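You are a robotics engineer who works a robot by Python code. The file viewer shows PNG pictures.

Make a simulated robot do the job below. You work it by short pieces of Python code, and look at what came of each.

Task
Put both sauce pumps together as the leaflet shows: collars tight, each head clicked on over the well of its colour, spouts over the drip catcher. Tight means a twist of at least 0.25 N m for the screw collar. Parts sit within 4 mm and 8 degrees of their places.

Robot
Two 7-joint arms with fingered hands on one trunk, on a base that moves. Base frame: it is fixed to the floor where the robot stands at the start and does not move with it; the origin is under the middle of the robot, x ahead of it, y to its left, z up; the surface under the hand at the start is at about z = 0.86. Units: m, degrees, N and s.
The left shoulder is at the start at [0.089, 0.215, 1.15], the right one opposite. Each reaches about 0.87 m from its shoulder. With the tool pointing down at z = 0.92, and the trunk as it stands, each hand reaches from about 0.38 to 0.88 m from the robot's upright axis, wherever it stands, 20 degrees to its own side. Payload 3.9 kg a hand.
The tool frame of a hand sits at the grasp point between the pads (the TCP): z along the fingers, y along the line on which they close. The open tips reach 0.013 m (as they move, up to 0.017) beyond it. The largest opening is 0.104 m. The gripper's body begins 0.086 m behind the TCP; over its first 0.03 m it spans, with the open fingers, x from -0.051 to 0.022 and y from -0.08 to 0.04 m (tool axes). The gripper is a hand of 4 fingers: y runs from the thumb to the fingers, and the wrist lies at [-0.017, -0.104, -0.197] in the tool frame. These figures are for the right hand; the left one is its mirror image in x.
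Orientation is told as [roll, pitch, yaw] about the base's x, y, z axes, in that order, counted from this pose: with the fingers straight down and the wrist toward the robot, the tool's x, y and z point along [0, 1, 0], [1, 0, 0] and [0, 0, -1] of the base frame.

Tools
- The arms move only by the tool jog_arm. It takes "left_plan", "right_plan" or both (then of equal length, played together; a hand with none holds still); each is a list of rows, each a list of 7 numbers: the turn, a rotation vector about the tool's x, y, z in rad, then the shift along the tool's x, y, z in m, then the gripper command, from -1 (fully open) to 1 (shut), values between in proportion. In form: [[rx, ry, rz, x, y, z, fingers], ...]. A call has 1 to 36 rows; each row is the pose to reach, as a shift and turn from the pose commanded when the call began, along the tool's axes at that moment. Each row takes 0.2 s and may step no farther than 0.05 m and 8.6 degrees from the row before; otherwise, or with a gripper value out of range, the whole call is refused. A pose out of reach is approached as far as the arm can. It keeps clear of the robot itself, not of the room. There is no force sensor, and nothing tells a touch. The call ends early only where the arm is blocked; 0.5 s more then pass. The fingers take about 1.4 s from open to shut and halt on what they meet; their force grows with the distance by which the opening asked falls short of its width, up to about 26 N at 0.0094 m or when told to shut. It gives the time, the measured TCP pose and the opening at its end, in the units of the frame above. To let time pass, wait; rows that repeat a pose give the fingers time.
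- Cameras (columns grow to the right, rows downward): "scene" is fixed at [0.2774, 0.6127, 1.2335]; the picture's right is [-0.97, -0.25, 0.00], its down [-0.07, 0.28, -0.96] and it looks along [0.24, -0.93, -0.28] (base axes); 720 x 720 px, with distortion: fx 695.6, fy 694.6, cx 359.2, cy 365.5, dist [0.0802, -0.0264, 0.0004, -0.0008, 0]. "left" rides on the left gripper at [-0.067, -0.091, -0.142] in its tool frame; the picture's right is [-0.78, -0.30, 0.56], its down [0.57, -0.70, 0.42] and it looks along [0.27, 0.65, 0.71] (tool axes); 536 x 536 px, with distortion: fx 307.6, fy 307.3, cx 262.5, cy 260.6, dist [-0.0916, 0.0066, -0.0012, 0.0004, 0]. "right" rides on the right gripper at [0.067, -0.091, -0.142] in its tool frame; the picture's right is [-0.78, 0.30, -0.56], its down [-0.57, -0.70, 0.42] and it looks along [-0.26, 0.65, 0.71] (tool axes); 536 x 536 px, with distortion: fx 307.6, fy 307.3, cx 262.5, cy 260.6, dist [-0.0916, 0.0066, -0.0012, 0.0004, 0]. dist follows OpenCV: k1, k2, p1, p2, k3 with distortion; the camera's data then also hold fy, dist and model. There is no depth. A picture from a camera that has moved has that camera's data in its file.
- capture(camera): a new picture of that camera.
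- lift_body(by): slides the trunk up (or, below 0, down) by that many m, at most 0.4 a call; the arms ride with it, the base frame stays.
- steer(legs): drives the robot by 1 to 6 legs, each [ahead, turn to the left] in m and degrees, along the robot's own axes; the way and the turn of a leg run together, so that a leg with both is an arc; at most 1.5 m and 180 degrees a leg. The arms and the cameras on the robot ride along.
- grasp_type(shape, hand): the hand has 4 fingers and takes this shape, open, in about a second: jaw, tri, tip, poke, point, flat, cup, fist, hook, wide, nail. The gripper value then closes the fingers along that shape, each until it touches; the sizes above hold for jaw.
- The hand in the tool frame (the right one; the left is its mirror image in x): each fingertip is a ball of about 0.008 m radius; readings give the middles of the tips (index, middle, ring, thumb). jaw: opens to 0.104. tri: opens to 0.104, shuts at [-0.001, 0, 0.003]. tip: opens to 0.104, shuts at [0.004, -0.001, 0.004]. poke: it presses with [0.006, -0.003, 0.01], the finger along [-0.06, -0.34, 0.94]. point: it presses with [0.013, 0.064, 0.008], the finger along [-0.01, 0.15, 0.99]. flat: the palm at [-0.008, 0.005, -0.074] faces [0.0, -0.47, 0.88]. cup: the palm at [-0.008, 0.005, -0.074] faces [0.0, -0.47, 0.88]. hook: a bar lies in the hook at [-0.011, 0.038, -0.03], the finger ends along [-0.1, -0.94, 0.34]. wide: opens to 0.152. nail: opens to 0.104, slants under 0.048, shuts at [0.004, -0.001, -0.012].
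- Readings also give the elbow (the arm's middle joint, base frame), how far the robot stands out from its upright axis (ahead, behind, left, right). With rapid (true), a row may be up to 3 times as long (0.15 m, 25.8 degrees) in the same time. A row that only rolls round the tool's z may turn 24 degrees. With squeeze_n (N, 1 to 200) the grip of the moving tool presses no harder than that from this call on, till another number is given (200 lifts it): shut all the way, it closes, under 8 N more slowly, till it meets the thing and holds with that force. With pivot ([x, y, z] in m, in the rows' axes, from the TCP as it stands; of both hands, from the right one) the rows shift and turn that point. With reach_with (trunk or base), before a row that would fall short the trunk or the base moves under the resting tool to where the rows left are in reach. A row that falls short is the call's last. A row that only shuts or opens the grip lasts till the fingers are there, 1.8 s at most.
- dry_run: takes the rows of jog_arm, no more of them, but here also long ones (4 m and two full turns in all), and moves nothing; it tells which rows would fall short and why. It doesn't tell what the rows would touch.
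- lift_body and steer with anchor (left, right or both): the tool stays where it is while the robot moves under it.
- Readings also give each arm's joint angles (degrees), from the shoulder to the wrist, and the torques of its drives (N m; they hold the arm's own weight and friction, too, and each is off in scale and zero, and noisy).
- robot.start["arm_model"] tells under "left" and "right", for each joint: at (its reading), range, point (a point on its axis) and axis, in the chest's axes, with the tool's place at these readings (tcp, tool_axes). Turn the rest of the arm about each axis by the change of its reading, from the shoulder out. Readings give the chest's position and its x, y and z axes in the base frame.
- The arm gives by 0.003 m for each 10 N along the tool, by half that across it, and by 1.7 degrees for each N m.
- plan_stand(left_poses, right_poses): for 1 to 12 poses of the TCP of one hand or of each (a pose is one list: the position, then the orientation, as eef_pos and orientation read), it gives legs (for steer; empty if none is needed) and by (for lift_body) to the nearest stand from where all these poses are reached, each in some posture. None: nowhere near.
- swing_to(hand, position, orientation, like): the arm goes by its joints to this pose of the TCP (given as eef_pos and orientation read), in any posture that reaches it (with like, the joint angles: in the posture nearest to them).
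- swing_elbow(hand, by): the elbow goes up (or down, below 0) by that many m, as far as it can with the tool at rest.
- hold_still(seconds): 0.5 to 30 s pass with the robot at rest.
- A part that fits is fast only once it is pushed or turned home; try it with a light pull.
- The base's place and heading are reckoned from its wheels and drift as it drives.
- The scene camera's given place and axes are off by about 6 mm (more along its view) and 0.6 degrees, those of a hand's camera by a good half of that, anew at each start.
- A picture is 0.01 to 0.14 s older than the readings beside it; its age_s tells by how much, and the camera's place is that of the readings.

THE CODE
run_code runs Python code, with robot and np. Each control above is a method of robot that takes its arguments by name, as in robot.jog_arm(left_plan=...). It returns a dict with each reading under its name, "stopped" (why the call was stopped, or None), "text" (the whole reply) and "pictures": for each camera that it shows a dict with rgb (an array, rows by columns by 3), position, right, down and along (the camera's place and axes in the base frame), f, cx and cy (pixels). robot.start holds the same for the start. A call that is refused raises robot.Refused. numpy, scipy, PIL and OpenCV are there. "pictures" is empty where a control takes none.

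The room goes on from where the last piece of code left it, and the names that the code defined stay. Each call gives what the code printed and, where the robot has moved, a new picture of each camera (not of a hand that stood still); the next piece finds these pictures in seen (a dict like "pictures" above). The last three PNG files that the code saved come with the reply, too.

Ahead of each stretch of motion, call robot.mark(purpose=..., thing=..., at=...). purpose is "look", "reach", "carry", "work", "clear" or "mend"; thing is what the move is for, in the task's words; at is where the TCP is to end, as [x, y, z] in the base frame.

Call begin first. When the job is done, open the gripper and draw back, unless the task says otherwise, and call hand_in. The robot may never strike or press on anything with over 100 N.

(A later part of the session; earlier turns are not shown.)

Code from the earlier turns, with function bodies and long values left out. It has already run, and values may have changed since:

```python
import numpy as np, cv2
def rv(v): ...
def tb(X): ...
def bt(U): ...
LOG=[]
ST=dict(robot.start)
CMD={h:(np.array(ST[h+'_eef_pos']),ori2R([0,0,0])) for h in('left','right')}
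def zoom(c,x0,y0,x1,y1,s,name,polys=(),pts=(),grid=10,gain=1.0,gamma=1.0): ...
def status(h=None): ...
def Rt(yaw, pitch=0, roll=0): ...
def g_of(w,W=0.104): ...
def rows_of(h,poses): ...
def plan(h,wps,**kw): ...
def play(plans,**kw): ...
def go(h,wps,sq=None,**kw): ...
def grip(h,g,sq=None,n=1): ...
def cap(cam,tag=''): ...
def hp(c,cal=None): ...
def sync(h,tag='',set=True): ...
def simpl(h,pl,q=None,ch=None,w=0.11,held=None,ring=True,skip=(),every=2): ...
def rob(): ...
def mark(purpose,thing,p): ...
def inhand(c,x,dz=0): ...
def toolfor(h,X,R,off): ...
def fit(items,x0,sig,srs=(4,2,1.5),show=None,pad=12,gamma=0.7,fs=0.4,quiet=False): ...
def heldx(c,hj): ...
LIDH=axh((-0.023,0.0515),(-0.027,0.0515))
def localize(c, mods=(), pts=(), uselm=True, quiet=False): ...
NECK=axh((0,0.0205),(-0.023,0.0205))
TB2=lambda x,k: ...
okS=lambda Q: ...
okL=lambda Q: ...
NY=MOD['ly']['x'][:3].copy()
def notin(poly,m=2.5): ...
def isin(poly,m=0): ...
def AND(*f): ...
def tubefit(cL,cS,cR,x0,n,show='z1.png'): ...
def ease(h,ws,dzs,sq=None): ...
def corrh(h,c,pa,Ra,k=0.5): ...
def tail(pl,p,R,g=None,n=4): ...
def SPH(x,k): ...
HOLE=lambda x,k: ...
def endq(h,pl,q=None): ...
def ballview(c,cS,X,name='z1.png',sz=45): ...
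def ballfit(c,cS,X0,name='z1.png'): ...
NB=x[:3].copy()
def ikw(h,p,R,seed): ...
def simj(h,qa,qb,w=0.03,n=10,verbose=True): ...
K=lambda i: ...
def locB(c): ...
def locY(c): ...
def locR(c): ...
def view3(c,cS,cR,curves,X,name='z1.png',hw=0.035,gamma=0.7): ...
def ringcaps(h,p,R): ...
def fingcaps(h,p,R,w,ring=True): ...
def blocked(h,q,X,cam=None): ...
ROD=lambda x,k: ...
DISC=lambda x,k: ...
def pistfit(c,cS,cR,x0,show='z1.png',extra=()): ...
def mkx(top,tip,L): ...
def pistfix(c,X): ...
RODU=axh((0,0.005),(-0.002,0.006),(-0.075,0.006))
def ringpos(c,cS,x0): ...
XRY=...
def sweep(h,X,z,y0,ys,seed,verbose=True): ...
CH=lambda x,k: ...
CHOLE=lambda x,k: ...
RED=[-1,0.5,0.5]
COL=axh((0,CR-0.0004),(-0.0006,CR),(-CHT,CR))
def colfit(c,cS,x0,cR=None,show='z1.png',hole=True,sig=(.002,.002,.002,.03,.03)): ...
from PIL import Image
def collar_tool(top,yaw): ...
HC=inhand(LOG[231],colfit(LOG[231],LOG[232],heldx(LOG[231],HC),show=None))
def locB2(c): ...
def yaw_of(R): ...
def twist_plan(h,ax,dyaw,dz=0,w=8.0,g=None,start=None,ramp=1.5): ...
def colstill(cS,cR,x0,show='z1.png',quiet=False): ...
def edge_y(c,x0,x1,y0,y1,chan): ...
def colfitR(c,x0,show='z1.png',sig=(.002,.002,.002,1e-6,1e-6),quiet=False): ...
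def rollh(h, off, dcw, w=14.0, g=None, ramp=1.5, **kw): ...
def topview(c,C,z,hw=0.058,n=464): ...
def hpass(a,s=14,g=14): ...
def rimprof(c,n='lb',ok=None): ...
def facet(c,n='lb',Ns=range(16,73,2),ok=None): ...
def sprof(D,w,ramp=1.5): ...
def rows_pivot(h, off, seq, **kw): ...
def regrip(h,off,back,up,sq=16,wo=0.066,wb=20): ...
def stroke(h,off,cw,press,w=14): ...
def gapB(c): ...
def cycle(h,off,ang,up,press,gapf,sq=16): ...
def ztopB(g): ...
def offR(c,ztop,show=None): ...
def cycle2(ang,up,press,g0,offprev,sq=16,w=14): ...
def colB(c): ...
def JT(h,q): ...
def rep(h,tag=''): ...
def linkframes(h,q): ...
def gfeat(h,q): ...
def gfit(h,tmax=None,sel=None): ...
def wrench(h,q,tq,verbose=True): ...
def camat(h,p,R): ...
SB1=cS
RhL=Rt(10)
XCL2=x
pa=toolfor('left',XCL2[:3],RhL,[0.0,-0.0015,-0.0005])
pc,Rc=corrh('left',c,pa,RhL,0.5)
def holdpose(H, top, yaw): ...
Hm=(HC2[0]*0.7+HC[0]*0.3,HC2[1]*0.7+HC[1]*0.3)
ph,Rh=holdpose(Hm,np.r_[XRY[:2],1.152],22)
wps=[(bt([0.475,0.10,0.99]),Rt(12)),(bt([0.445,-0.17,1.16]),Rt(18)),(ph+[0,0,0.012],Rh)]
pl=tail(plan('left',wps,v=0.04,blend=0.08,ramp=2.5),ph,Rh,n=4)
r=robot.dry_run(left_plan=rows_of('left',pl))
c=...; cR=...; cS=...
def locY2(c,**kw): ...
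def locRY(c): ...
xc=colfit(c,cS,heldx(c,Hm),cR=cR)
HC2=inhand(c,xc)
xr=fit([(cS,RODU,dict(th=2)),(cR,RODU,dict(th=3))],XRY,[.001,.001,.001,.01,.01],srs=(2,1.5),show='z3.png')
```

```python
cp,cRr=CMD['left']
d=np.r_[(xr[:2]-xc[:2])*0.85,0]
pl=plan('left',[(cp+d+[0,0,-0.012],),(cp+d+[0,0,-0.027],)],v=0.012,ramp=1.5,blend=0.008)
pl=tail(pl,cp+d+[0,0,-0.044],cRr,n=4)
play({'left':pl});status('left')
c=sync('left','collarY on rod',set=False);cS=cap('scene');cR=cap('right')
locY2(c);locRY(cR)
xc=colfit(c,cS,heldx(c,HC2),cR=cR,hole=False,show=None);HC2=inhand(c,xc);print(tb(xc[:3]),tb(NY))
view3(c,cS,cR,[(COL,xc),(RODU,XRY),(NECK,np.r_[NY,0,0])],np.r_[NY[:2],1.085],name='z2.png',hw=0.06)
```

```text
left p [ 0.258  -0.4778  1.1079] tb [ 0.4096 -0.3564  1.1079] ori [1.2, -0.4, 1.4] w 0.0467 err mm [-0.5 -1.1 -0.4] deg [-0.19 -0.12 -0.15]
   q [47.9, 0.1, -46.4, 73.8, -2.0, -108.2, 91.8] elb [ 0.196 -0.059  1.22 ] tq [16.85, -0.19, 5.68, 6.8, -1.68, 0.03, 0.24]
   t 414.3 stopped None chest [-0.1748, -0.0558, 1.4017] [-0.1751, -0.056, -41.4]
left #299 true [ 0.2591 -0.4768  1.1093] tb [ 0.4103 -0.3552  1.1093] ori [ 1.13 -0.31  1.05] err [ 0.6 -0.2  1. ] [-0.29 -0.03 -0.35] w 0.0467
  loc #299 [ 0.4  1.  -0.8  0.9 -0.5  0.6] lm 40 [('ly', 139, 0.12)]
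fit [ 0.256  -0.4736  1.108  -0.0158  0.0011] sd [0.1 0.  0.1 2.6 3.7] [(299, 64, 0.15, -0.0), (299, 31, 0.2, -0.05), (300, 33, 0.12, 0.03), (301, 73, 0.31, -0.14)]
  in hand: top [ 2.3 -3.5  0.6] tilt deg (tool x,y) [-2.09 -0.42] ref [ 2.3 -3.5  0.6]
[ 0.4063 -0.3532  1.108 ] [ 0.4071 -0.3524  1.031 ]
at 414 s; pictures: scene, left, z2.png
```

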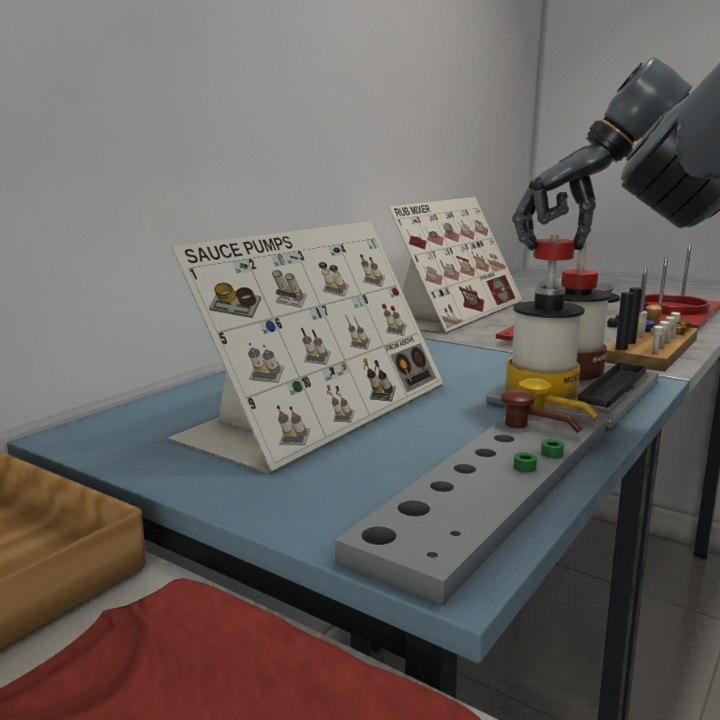

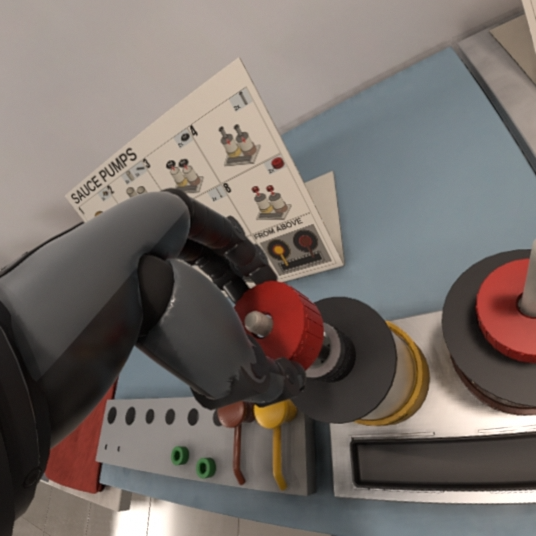

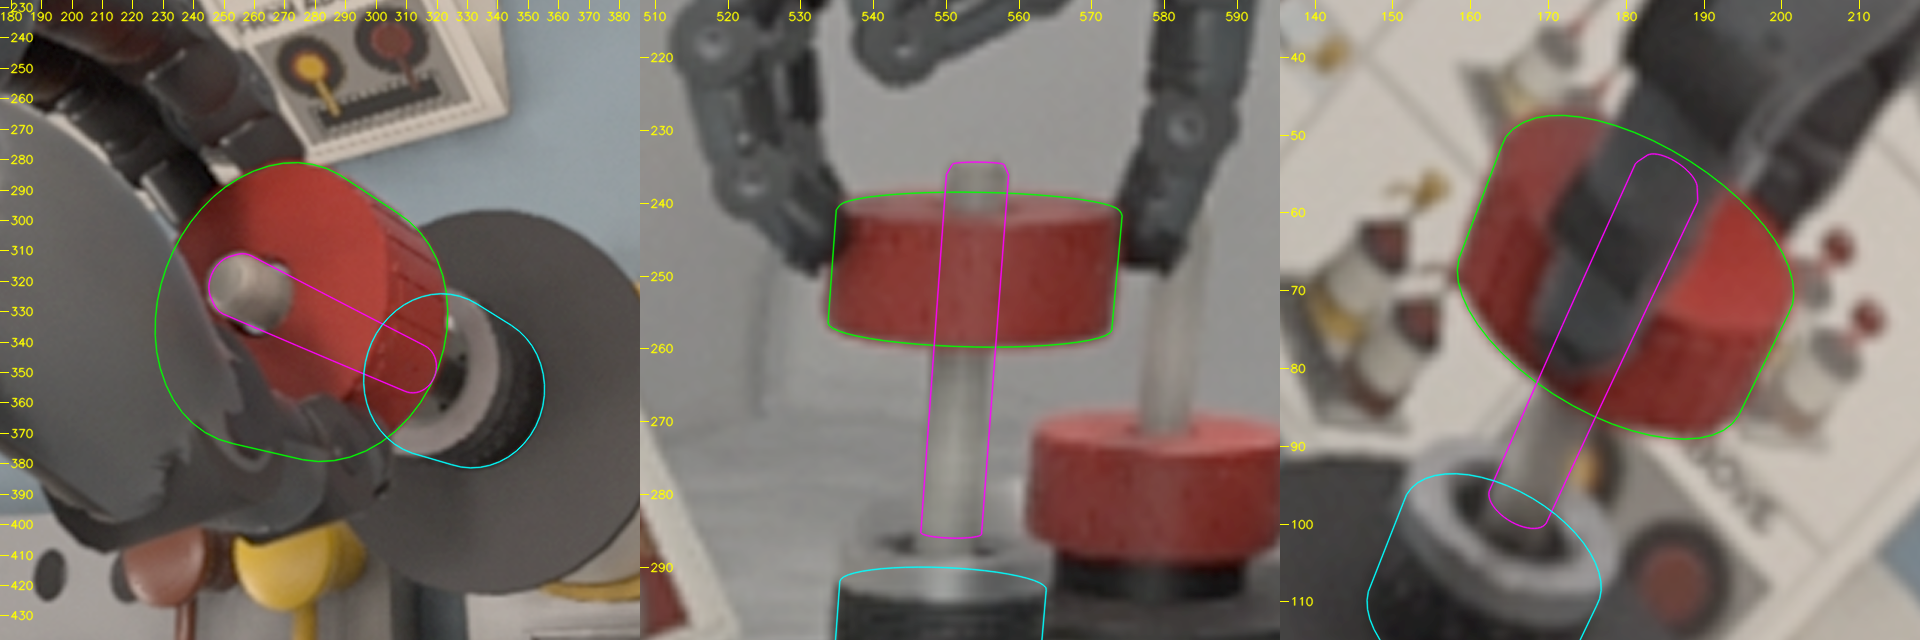

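```python
cp,cRr=CMD['left'];p,R=hp(c);a=cp+(xc[:3]-p)
pl0=twist_plan('left',a,22,dz=1.066-xc[2],w=4.5,ramp=2.0)
d=np.r_[(NY[:2]-xc[:2])*0.7,0]
pl=[(p_+d*min(1,(i+1)/4),R_,g_) for i,(p_,R_,g_) in enumerate(pl0)];print(endq('left',pl))
play({'left':pl});status('left')
c=sync('left','collarY over neck',set=False);cS=cap('scene');cR=cap('right')
locY2(c);locRY(cR)
xc=colfit(c,cS,heldx(c,HC2),cR=cR,hole=False,show=None);HC2=inhand(c,xc);print(tb(xc[:3]),tb(NY))
view3(c,cS,cR,[(COL,xc),(RODU,XRY),(NECK,np.r_[NY,0,0])],np.r_[NY[:2],1.055],name='z2.png',hw=0.06)
```

```text
(array([  52.,   -8.,  -43.,   55.,   -2., -111.,  111.]), np.float64(0.0001), 7)
left p [ 0.26   -0.4751  1.0648] tb [ 0.4105 -0.3532  1.0648] ori [1.2, -0.5, 23.5] w 0.0465 err mm [ 0.1 -0.2 -1.5] deg [-0.09 -0.29 -0.05]
   q [56.2, -1.4, -54.7, 58.9, 13.7, -111.5, 118.1] elb [ 0.204 -0.087  1.247] tq [17.29, 0.33, 6.3, 6.23, -1.73, -0.42, 0.13]
   t 416.1 stopped None chest [-0.175, -0.0562, 1.401] [-0.1751, -0.056, -41.4]
left #302 true [ 0.2605 -0.4741  1.0673] tb [ 0.4106 -0.3522  1.0673] ori [ 1.29 -0.53 23.04] err [0.7 0.8 1. ] [-0.03 -0.28 -0.36] w 0.0465
  loc #302 [ 0.6  1.2 -0.9 -0.4 -0.4 -0.6] lm 74 [('ly', 144, 0.14)]
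fit [ 0.2567 -0.4716  1.0654 -0.0159 -0.0064] sd [0.1 0.  0.1 2.1 4.1] [(302, 64, 0.11, 0.0), (302, 31, 0.1, 0.0), (303, 29, 0.14, 0.03), (304, 64, 0.24, 0.19)]
  in hand: top [ 2.9 -3.6  1. ] tilt deg (tool x,y) [-2.24 -0.56] ref [ 2.9 -3.6  1. ]
[ 0.4062 -0.3512  1.0654] [ 0.4071 -0.3524  1.031 ]
at 416 s; pictures: scene, left, z2.png
```

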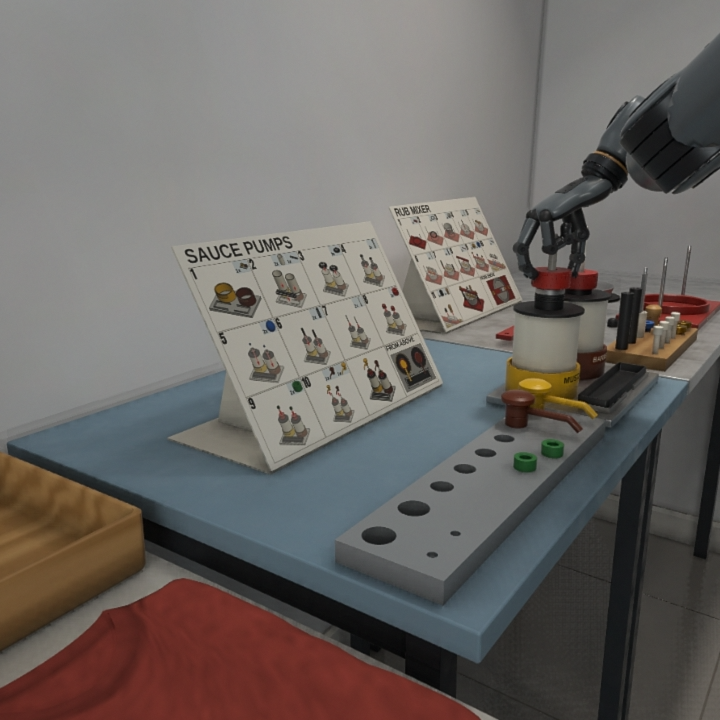

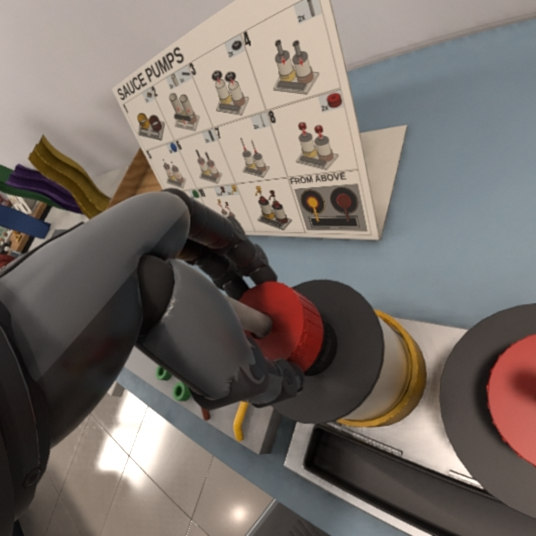

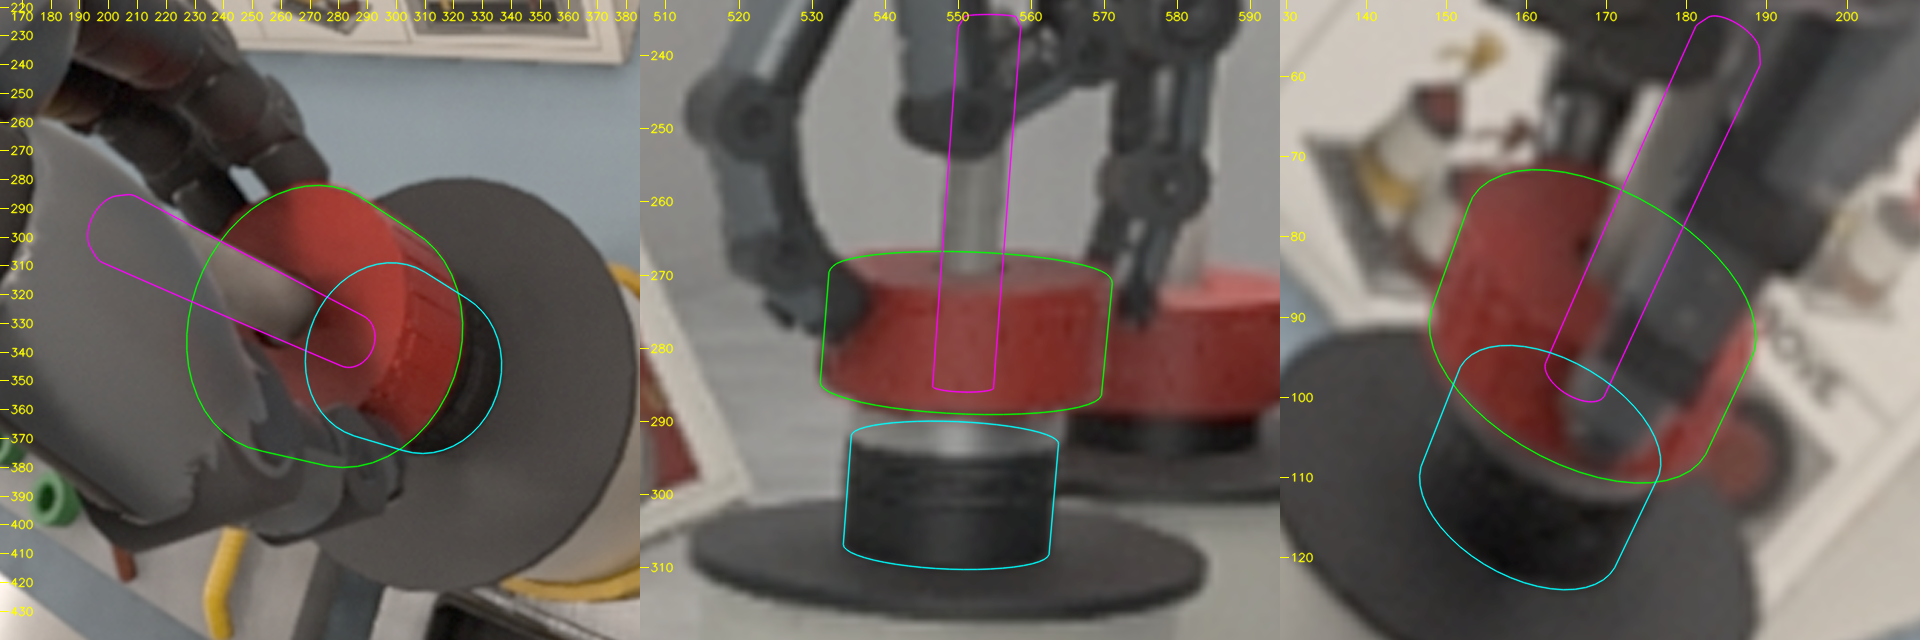

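```python
cp,cRr=CMD['left']
d=np.r_[(NY[:2]-xc[:2])*0.8,0]
pl=plan('left',[(cp+d+[0,0,-0.004],),(cp+d+[0,0,-0.012],)],v=0.006,ramp=1.0,blend=0.003)
pl=tail(pl,cp+d+[0,0,-0.0185],cRr,n=3)
play({'left':pl});c=rep('left','on thread');wrench('left',ST['left_joint angles'],ST['left_joint torques'])
cS=cap('scene');cR=cap('right');locY2(c);locRY(cR)
xc=colfit(c,cS,heldx(c,HC2),cR=cR,hole=False,show=None);HC2=inhand(c,xc);print(tb(xc[:3]),tb(NY))
def gapY(c):
    e=[edge_y(c,xa,xb,292,308,[1,-.5,-.5]) for xa,xb in((539,546),(546,553),(553,559))];l=edge_y(c,540,556,313,321,[1,1,1]);return [round(float(l-a),2) for a in e]
print(gapY(cS))
view3(c,cS,cR,[(COL,xc),(NECK,np.r_[NY,0,0])],np.r_[NY[:2],1.045],name='z2.png',hw=0.06)
```

```text
on thread #305 err [-1.  -0.7  4.9] [-0.1 -0.6  5.1] [-0.05 -0.38 -0.15] cam [-0.2  -0.33 -0.34] w 0.0466 tq [14.31, -0.64, 4.42, 3.32, -0.22, 0.28, 0.17] q [  57.   -1.  -58.   57.   18. -109.  120.]
F [-1.3 -1.4  9.8] M [-0.01  0.05] T -0.11 +- 0.09 res [ 1.2 -0.8 -0.2 -1.3  0.2 -0.  -0. ]
  loc #305 [ 1.2  2.4 -0.5 -0.1 -1.9 -1.3] lm 76 [('ly', 147, 0.13)]
fit [ 0.2571 -0.4733  1.0522 -0.0136  0.0013] sd [0.1 0.1 0.1 2.1 4.3] [(305, 62, 0.11, 0.02), (305, 31, 0.1, 0.0), (306, 32, 0.13, 0.05), (307, 61, 0.37, 0.37)]
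  in hand: top [ 2.6 -3.4  0.3] tilt deg (tool x,y) [-1.75 -0.98] ref [ 2.6 -3.4  0.3]
[ 0.4072 -0.3525  1.0522] [ 0.4071 -0.3524  1.031 ]
[20.11, 19.45, 19.39]
at 418 s; pictures: scene, left, z2.png
```

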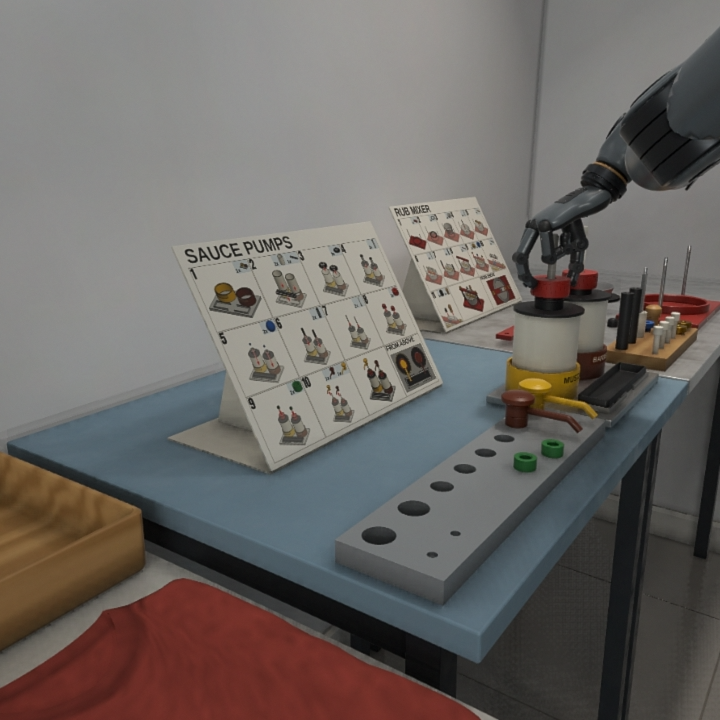

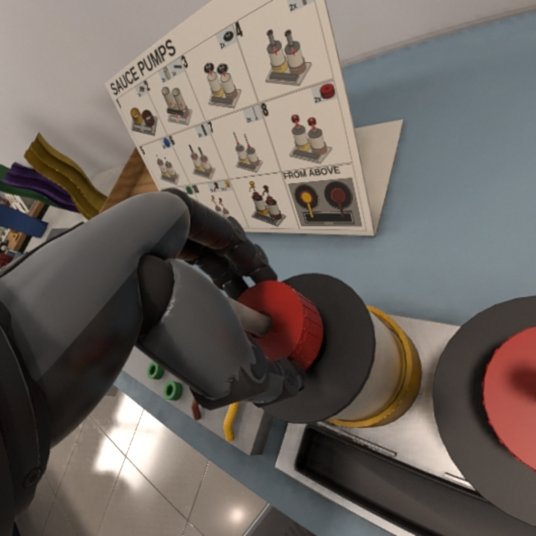

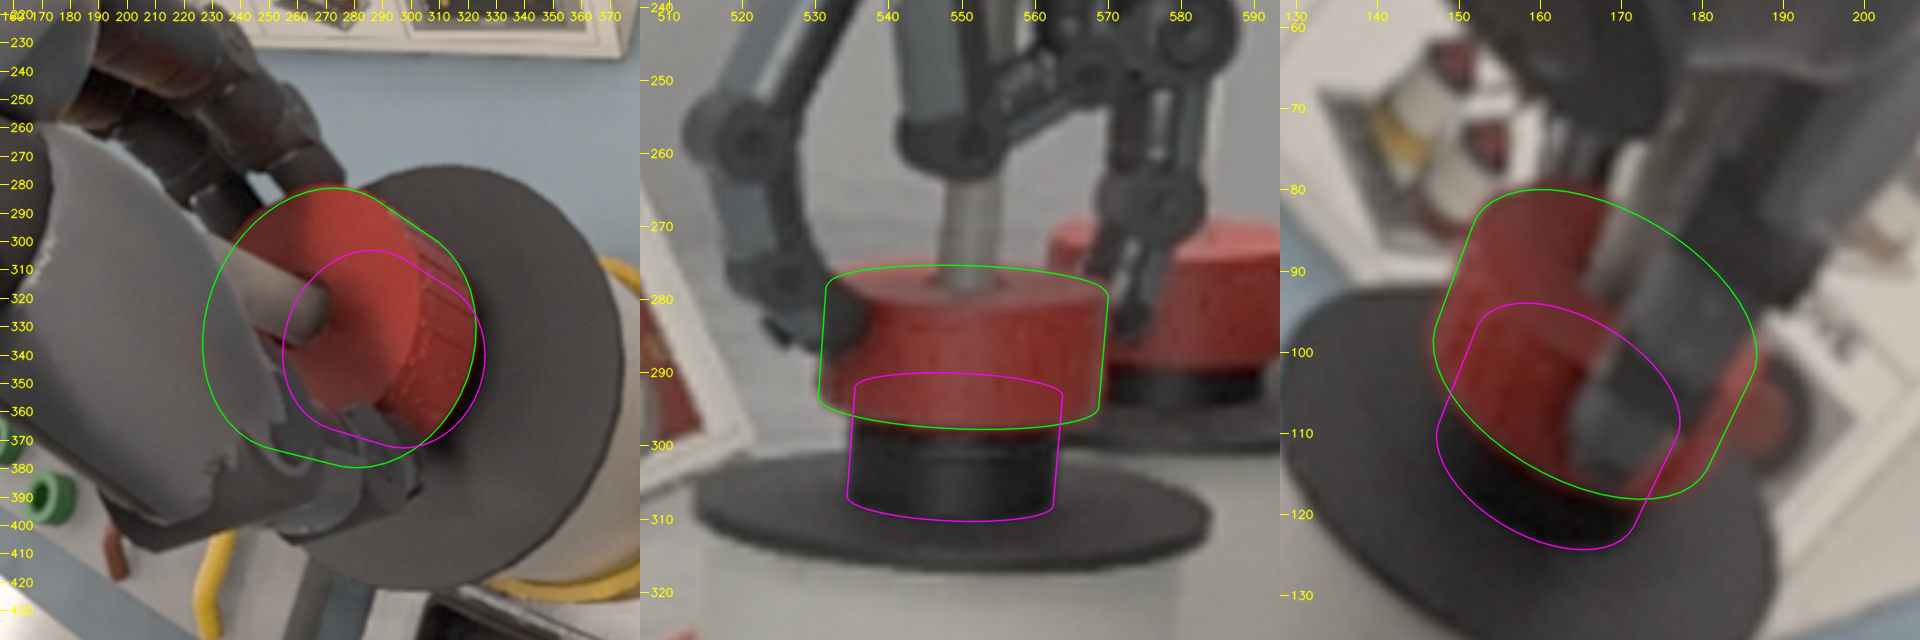

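```python
cp,cRr=CMD['left'];axY=cp+cRr@np.array([0.0024,-0.003,0.003]);print(tb(axY),yaw_of(cRr))
mark('work','red collar',np.r_[NY[:2],1.045])
pl=twist_plan('left',axY,-180,dz=-0.0008,w=8.4)
print(endq('left',pl));r=robot.dry_run(left_plan=rows_of('left',pl));print(r['text'][:200])
GY=[np.mean(gapY(cS))];ca=c
if 'short' not in r['text']:
    play({'left':pl});c=rep('left','stroke1');wrench('left',ST['left_joint angles'],ST['left_joint torques'])
    cS=cap('scene');cR=cap('right');print(gapY(cS));locRY(cR)
    x=colstill(cS,cR,np.r_[NY[:2],1.0507,0,0],show='z2.png');print(tb(x[:3]))
    Image.fromarray(np.hstack([zoom(k,220,255,385,430,4.5,None,gamma=0.6) for k in (ca,c)])).save('z1.png')
```

```text
[ 0.4071 -0.3544  1.0449] 43.99645078299332
(array([ 69.,  22., -64.,  55., 108., -73., -79.]), np.float64(0.0002), 23)
every row is in reach
left fingertips at the last pose, as now bent (base frame): [[0.231, -0.474, 1.043], [0.239, -0.492, 1.044], [0.277, -0.494, 1.112], [0.294, -0.456, 1.044]]
stroke1 #308 err [ 1.5 -1.3  3.3] [ 0.4 -2.   4.2] [-0.37 -0.05  0.36] cam [-0.4  -0.18  0.33] w 0.0468 tq [18.22, 1.51, 7.61, 3.18, 0.54, -0.33, 0.18] q [ 67.  22. -62.  57. 105. -73. -78.]
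F [-2.2  2.7  4.6] M [-0.04 -0.03] T 0.10 +- 0.09 res [ 0.2 -0.7  0.3 -1.2  0.3 -0.1 -0.1]
[19.27, 18.67, 18.51]
fit [ 0.2558 -0.4734  1.051   0.      0.    ] sd [0.2 0.1 0.1] [(309, 30, 0.14, 0.07), (310, 40, 0.22, 0.04)]
[ 0.406  -0.3531  1.051 ]
at 423 s; pictures: scene, left, z2.png, z1.png
```

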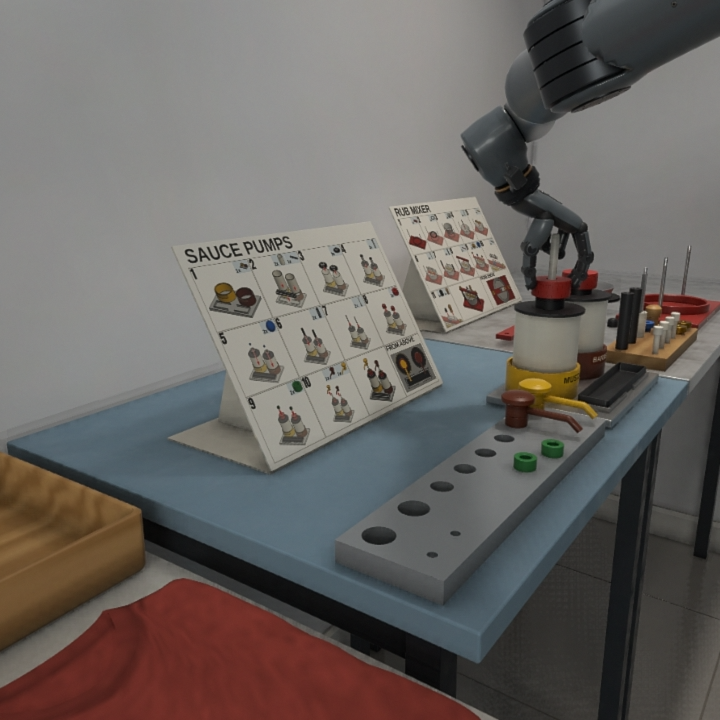

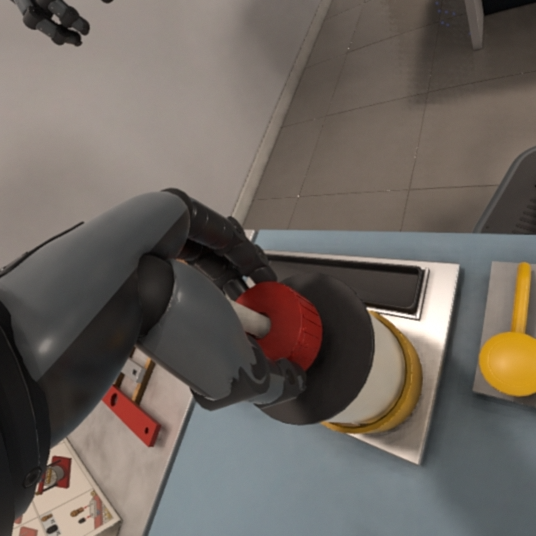

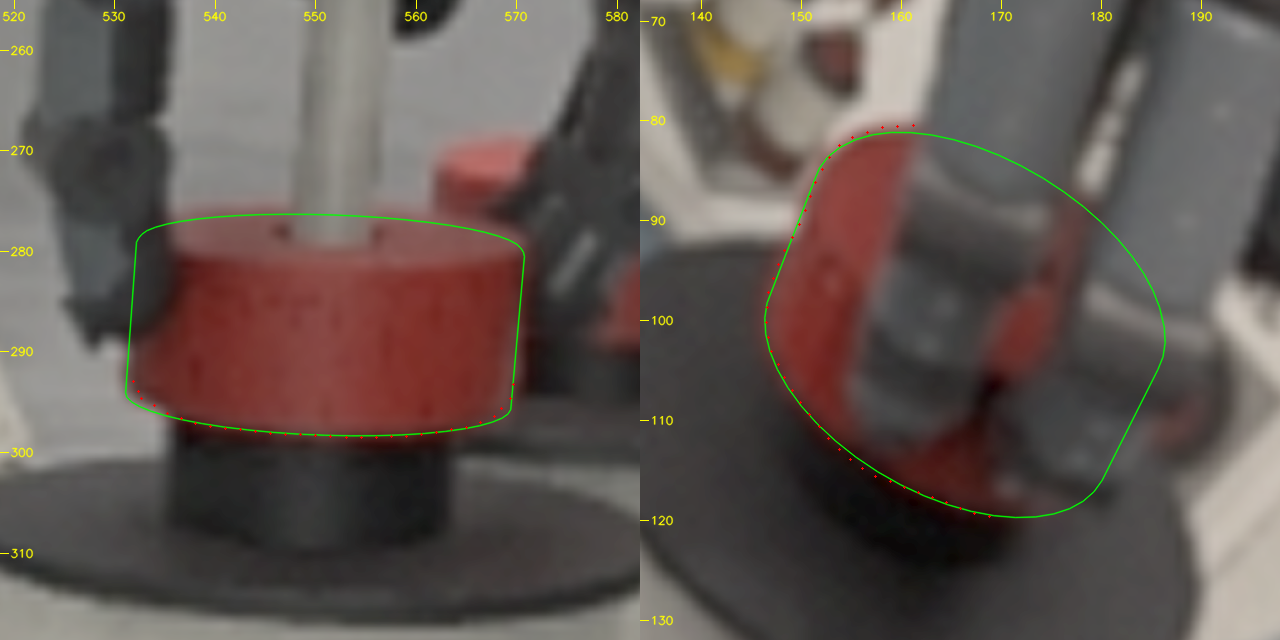

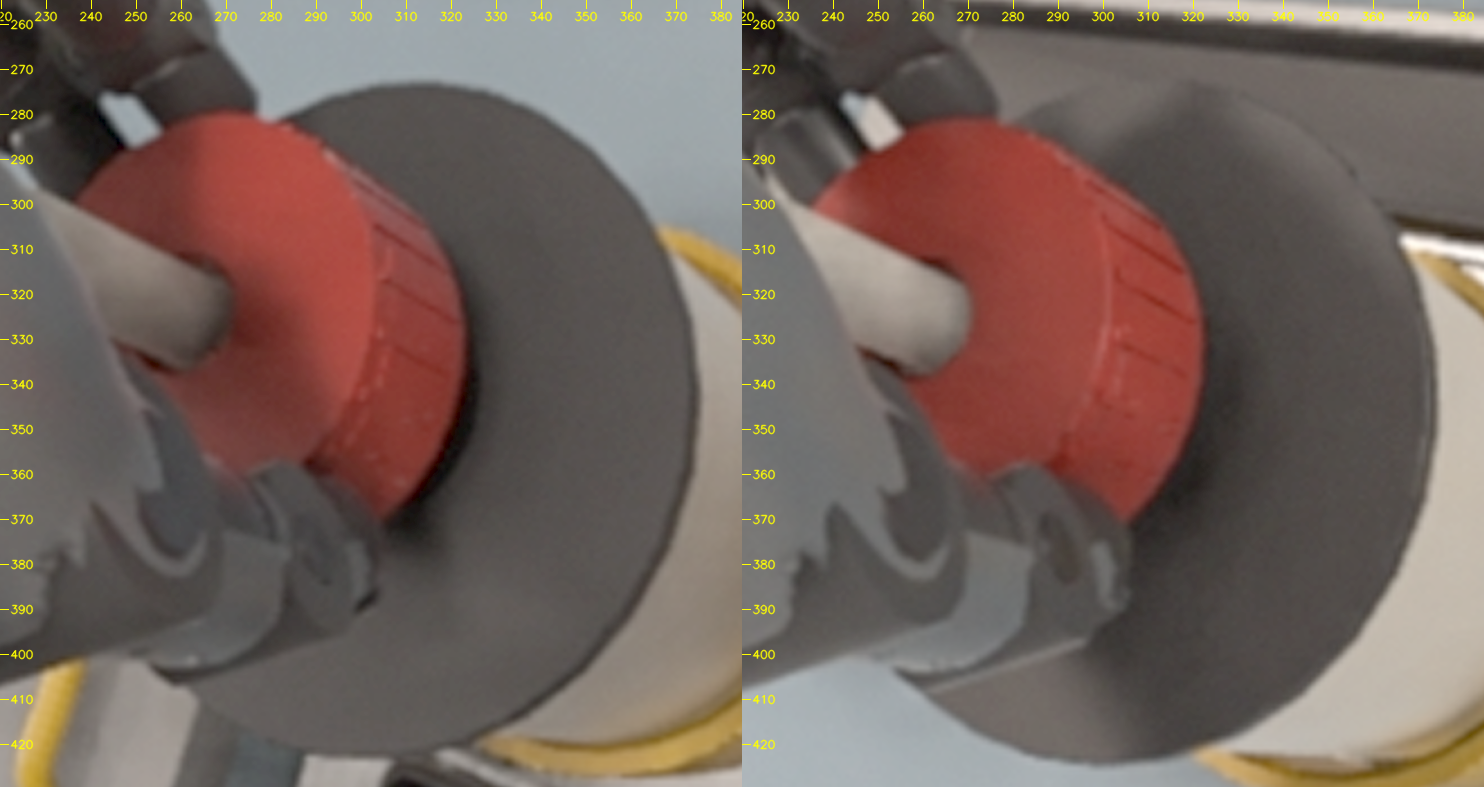

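```python
def ztopY(g):return 1.0522-(19.65-g)*0.00138
def offL(c,ztop,show=None):
    p,R=hp(c);x0=np.r_[(p+R@[0.001,-0.002,0])[:2],ztop,0,0]
    its=[(c,COL,dict(chan=RED,pol=1,th=5,ok=lambda Q:(Q[:,0]>286)&(Q[:,1]<362)))]
    x=fit(its,x0,[.003,.003,1e-6,1e-6,1e-6],srs=(6,3,1.5),show=show,quiet=True);return R.T@(x[:3]-p)
def regripY(yaw,z,sq=16,off=(0.0005,-0.0015,0)):
    h='left';cp,cR=CMD[h];g=g_of(0.066);y0=yaw_of(cR);pu=np.r_[cp[:2],z];pn=np.r_[(axY-Rt(yaw)@np.array(off))[:2],z]
    pl=[(np.r_[cp[:2],(cp[2]+z)/2],cR,1)] if abs(z-cp[2])>0.006 else []
    pl+=[(pu,cR,1),(pu,cR,g),(pn,Rt(y0),g)]+[(pn,Rt(y0+a),g) for a in sprof(yaw-y0,20)]+[(pn,Rt(yaw),1)]
    return play({h:pl},squeeze_n=sq)
def cycleY(g0,ang=180,press=0.006,yaw=44,sq=16):
    h='left';regripY(yaw,ztopY(g0)+0.0005,sq);ca=cap(h,'gripped');o0=offL(ca,ztopY(g0));o=np.clip(o0,-0.0035,0.0035);o[1]=0.6*o[1]-0.0006;o[0]*=0.8
    stroke(h,o,ang,press)
    c=rep(h,'stroke');wrench(h,ST[h+'_joint angles'],ST[h+'_joint torques']);cS=cap('scene');g=gapY(cS)
    print('   off',np.round(o0*1e3,1),'gap',g,round(np.mean(g),2),'top %.4f'%ztopY(np.mean(g)),ST['stopped'])
    return ca,c,cS,np.mean(g),o
GY.append(np.mean(gapY(cS)));Z=[]
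for k in range(3):
    ca,c,cS,g,offp=cycleY(GY[-1]);Z.append((ca,c,cS));GY.append(g)
    if GY[-2]-g<0.6 or ST['stopped']:break
Image.fromarray(np.vstack([np.hstack([zoom(z[j],225,265,345,395,4,None,gamma=0.6) for z in Z]) for j in (0,1)])).save('z1.png')
Image.fromarray(np.hstack([zoom(z[2],505,260,605,340,6,None,gamma=0.6) for z in Z])).save('z2.png')
```

```text
stroke #312 err [1.4 0.3 3. ] [0.9 0.3 4.2] [-0.21 -0.22  0.35] cam [-0.09 -0.17  0.16] w 0.046 tq [18.59, 1.88, 6.25, 2.42, 0.2, -0.22, 0.19] q [ 70.  19. -63.  50. 107. -75. -80.]
F [-1.3  1.9  5.8] M [-0.   -0.03] T 0.02 +- 0.09 res [ 0.9 -0.8 -0.5 -1.2  0.2 -0.1 -0. ]
   off [-1.9 -3.6  0.9] gap [18.52, 17.97, 17.8] 18.1 top 1.0501 None
stroke #315 err [ 1.5 -2.   2.6] [-1.  -0.8  4.2] [-0.07 -0.05  0.35] cam [-0.2  -0.05  0.33] w 0.0449 tq [18.31, 1.26, 6.43, 2.88, 0.37, -0.08, 0.15] q [ 71.  18. -64.  48. 108. -75. -81.]
F [-0.7  3.3  6.5] M [ 0.03 -0.03] T 0.07 +- 0.09 res [ 0.5 -0.9 -0.1 -0.8 -0.1 -0.1  0. ]
   off [-3.  -4.6 -0.5] gap [17.88, 17.34, 16.96] 17.39 top 1.0491 None
stroke #318 err [ 0.  -1.2  2.8] [-0.1 -2.   4.1] [-0.03 -0.14  0.05] cam [-0.09 -0.13  0.07] w 0.0444 tq [18.14, 1.79, 5.94, 2.36, 0.31, -0.22, 0.18] q [ 71.  18. -66.  48. 110. -74. -81.]
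F [-1.4  2.5  6.6] M [-0.01 -0.02] T 0.03 +- 0.09 res [ 0.7 -0.4 -0.6 -0.9  0.3 -0.  -0. ]
   off [-2.7 -3.9  1. ] gap [17.17, 16.29, 16.08] 16.51 top 1.0479 None
at 450 s; pictures: scene, left, z1.png, z2.png
```

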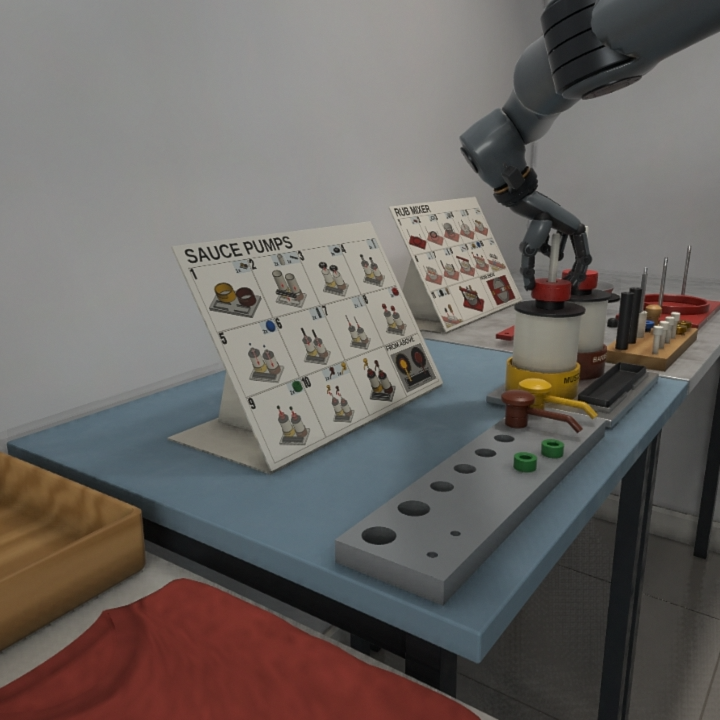

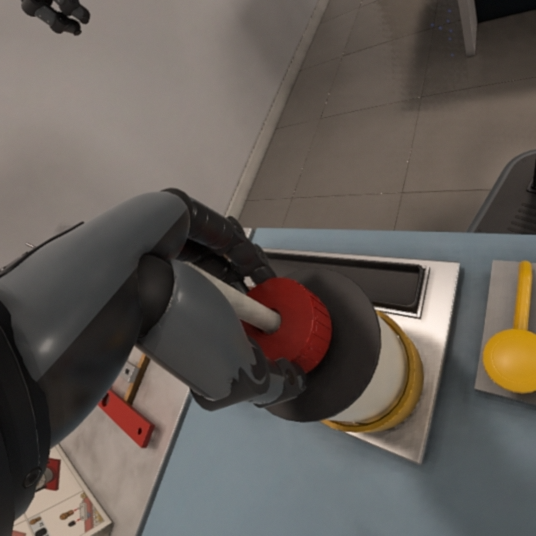

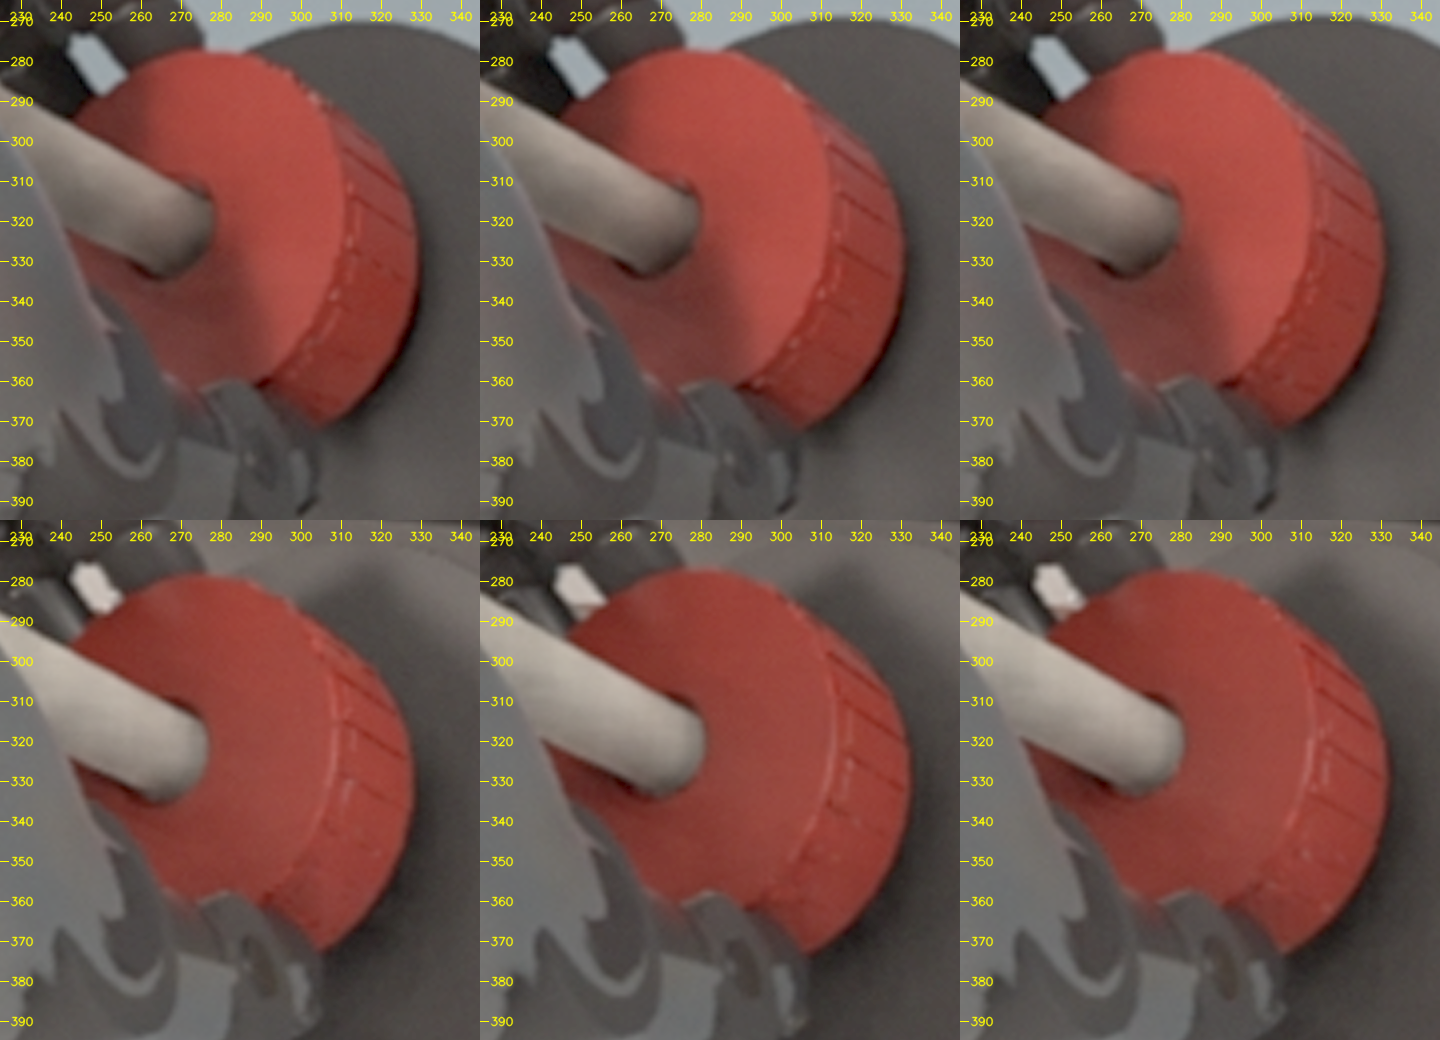

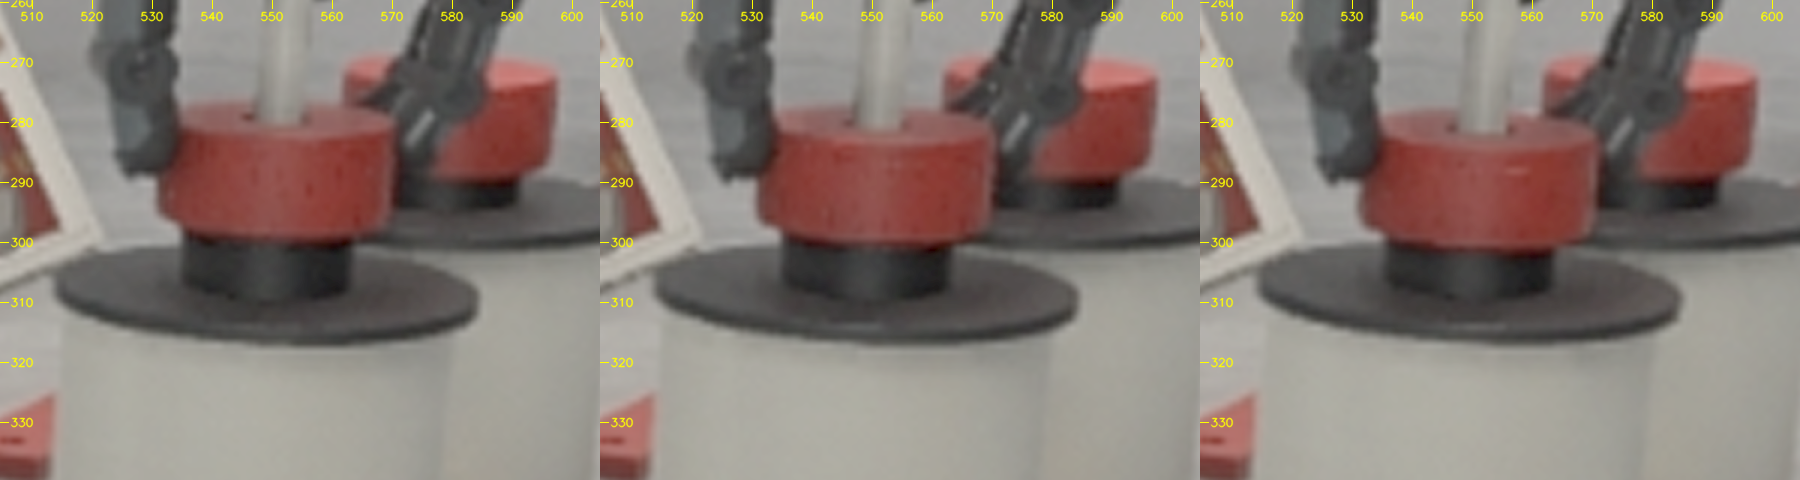

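```python
cR=cap('right');locRY(cR)
for k in (LOG[306],LOG[309],Z[0][2],Z[1][2],Z[2][2]):
    g=np.mean(gapY(k));x=colstill(k,None,np.r_[NY[:2],ztopY(g),0,0],show=None,quiet=True);print(k['i'],round(g,2),np.round(tb(x[:3]),4))
x=colstill(cS,cR,np.r_[NY[:2],1.047,0,0],show='z2.png');print(tb(x[:3]))
for k in (LOG[244],LOG[271],LOG[278],SB1):
    x=colstill(k,None,np.r_[NB[:2],1.052 if k['i']==244 else 1.044,0,0],show=None,quiet=True);print(k['i'],np.round(tb(x[:3]),4))
```

```text
306 19.65 [ 0.4067 -0.3529  1.0519]
309 18.82 [ 0.4061 -0.3535  1.0509]
313 18.1 [ 0.4062 -0.3532  1.0495]
316 17.39 [ 0.4063 -0.3536  1.0482]
319 16.51 [ 0.4057 -0.3538  1.047 ]
fit [ 0.2555 -0.4735  1.0471  0.      0.    ] sd [0.2 0.1 0.1] [(319, 30, 0.19, 0.04), (320, 50, 0.21, 0.11)]
[ 0.4057 -0.3534  1.0471]
244 [ 0.411  -0.4881  1.0519]
271 [ 0.4064 -0.4896  1.0453]
278 [ 0.4085 -0.4888  1.043 ]
289 [ 0.4077 -0.4892  1.0432]
at 450 s; pictures: z2.png
```

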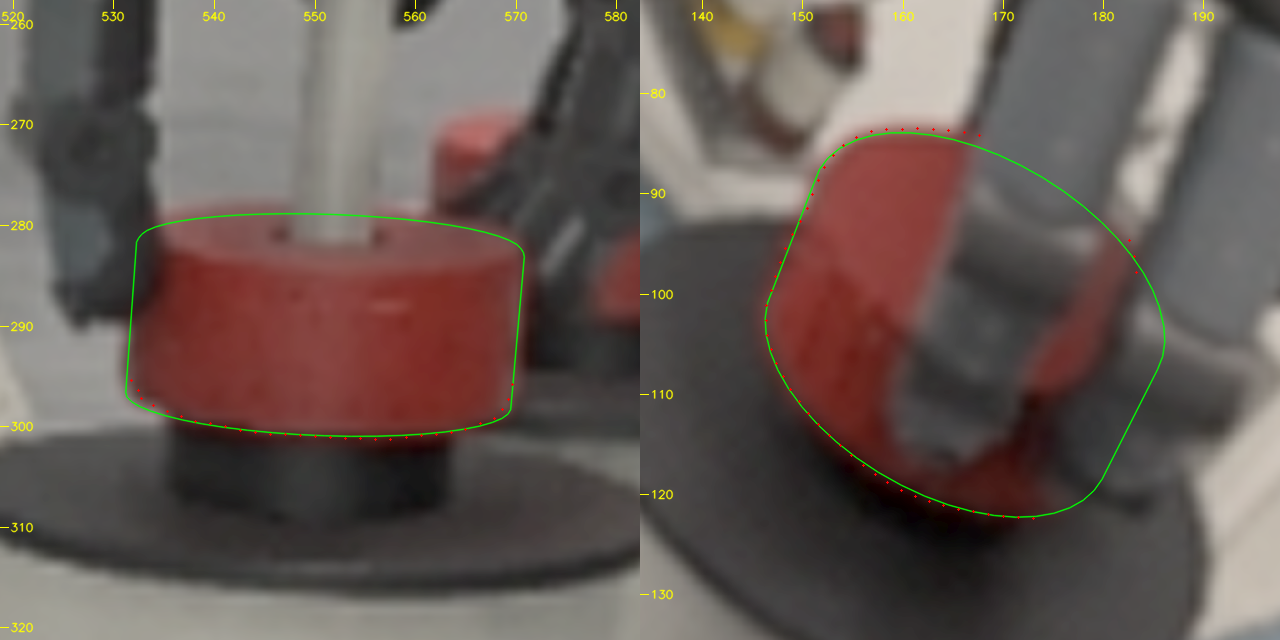

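```python
axY=axY+Rt(44)@np.array([-0.0027,-0.0012,0])
def ztopY(g):return 1.0520-(19.65-g)*0.00158
Z=[]
for k in range(2):
    ca,c,cS,g,offp=cycleY(GY[-1],press=0.008);Z.append((ca,c,cS));GY.append(g)
    x=colstill(cS,None,np.r_[NY[:2],ztopY(g),0,0],show=None,quiet=True);print(np.round(tb(x[:3]),4))
    if GY[-2]-g<0.5 or ST['stopped']:break
Image.fromarray(np.vstack([np.hstack([zoom(z[j],225,265,345,395,4,None,gamma=0.6) for z in Z]) for j in (0,1)])).save('z1.png')
Image.fromarray(np.hstack([zoom(z[2],505,260,605,340,6,None,gamma=0.6) for z in Z])).save('z2.png')
```

```text
stroke #322 err [ 2.  -0.4  4.3] [ 0.2 -0.4  5.2] [-0.42  0.02  0.25] cam [-0.37 -0.17  0.2 ] w 0.0461 tq [16.84, 1.29, 5.63, 2.82, 0.48, -0.18, 0.15] q [ 71.  19. -67.  49. 112. -73. -82.]
F [-1.4  3.9  8.6] M [-0.01 -0.  ] T 0.06 +- 0.09 res [ 0.3 -0.1 -0.4 -0.3  0.2  0.  -0. ]
   off [ 0.3 -2.2  0.3] gap [15.64, 15.18, 14.94] 15.25 top 1.0451 None
[ 0.4068 -0.3532  1.0452]
stroke #325 err [ 3.2 -1.4  4.7] [0.8 0.9 5.8] [-0.31 -0.48  0.15] cam [-0.2  -0.37  0.03] w 0.0457 tq [15.02, 1.25, 4.39, 3.14, 0.27, 0.03, 0.2] q [ 73.  19. -70.  48. 114. -72. -82.]
F [-0.9  4.7 12.4] M [0.07 0.01] T -0.06 +- 0.09 res [ 0.1  0.6 -0.5  1.6 -0.4  0.2  0.1]
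   off [ 0.2 -2.2  1.1] gap [14.72, 14.66, 14.46] 14.61 top 1.0440 None
[ 0.407  -0.3532  1.0439]
at 469 s; pictures: scene, left, z1.png, z2.png
```

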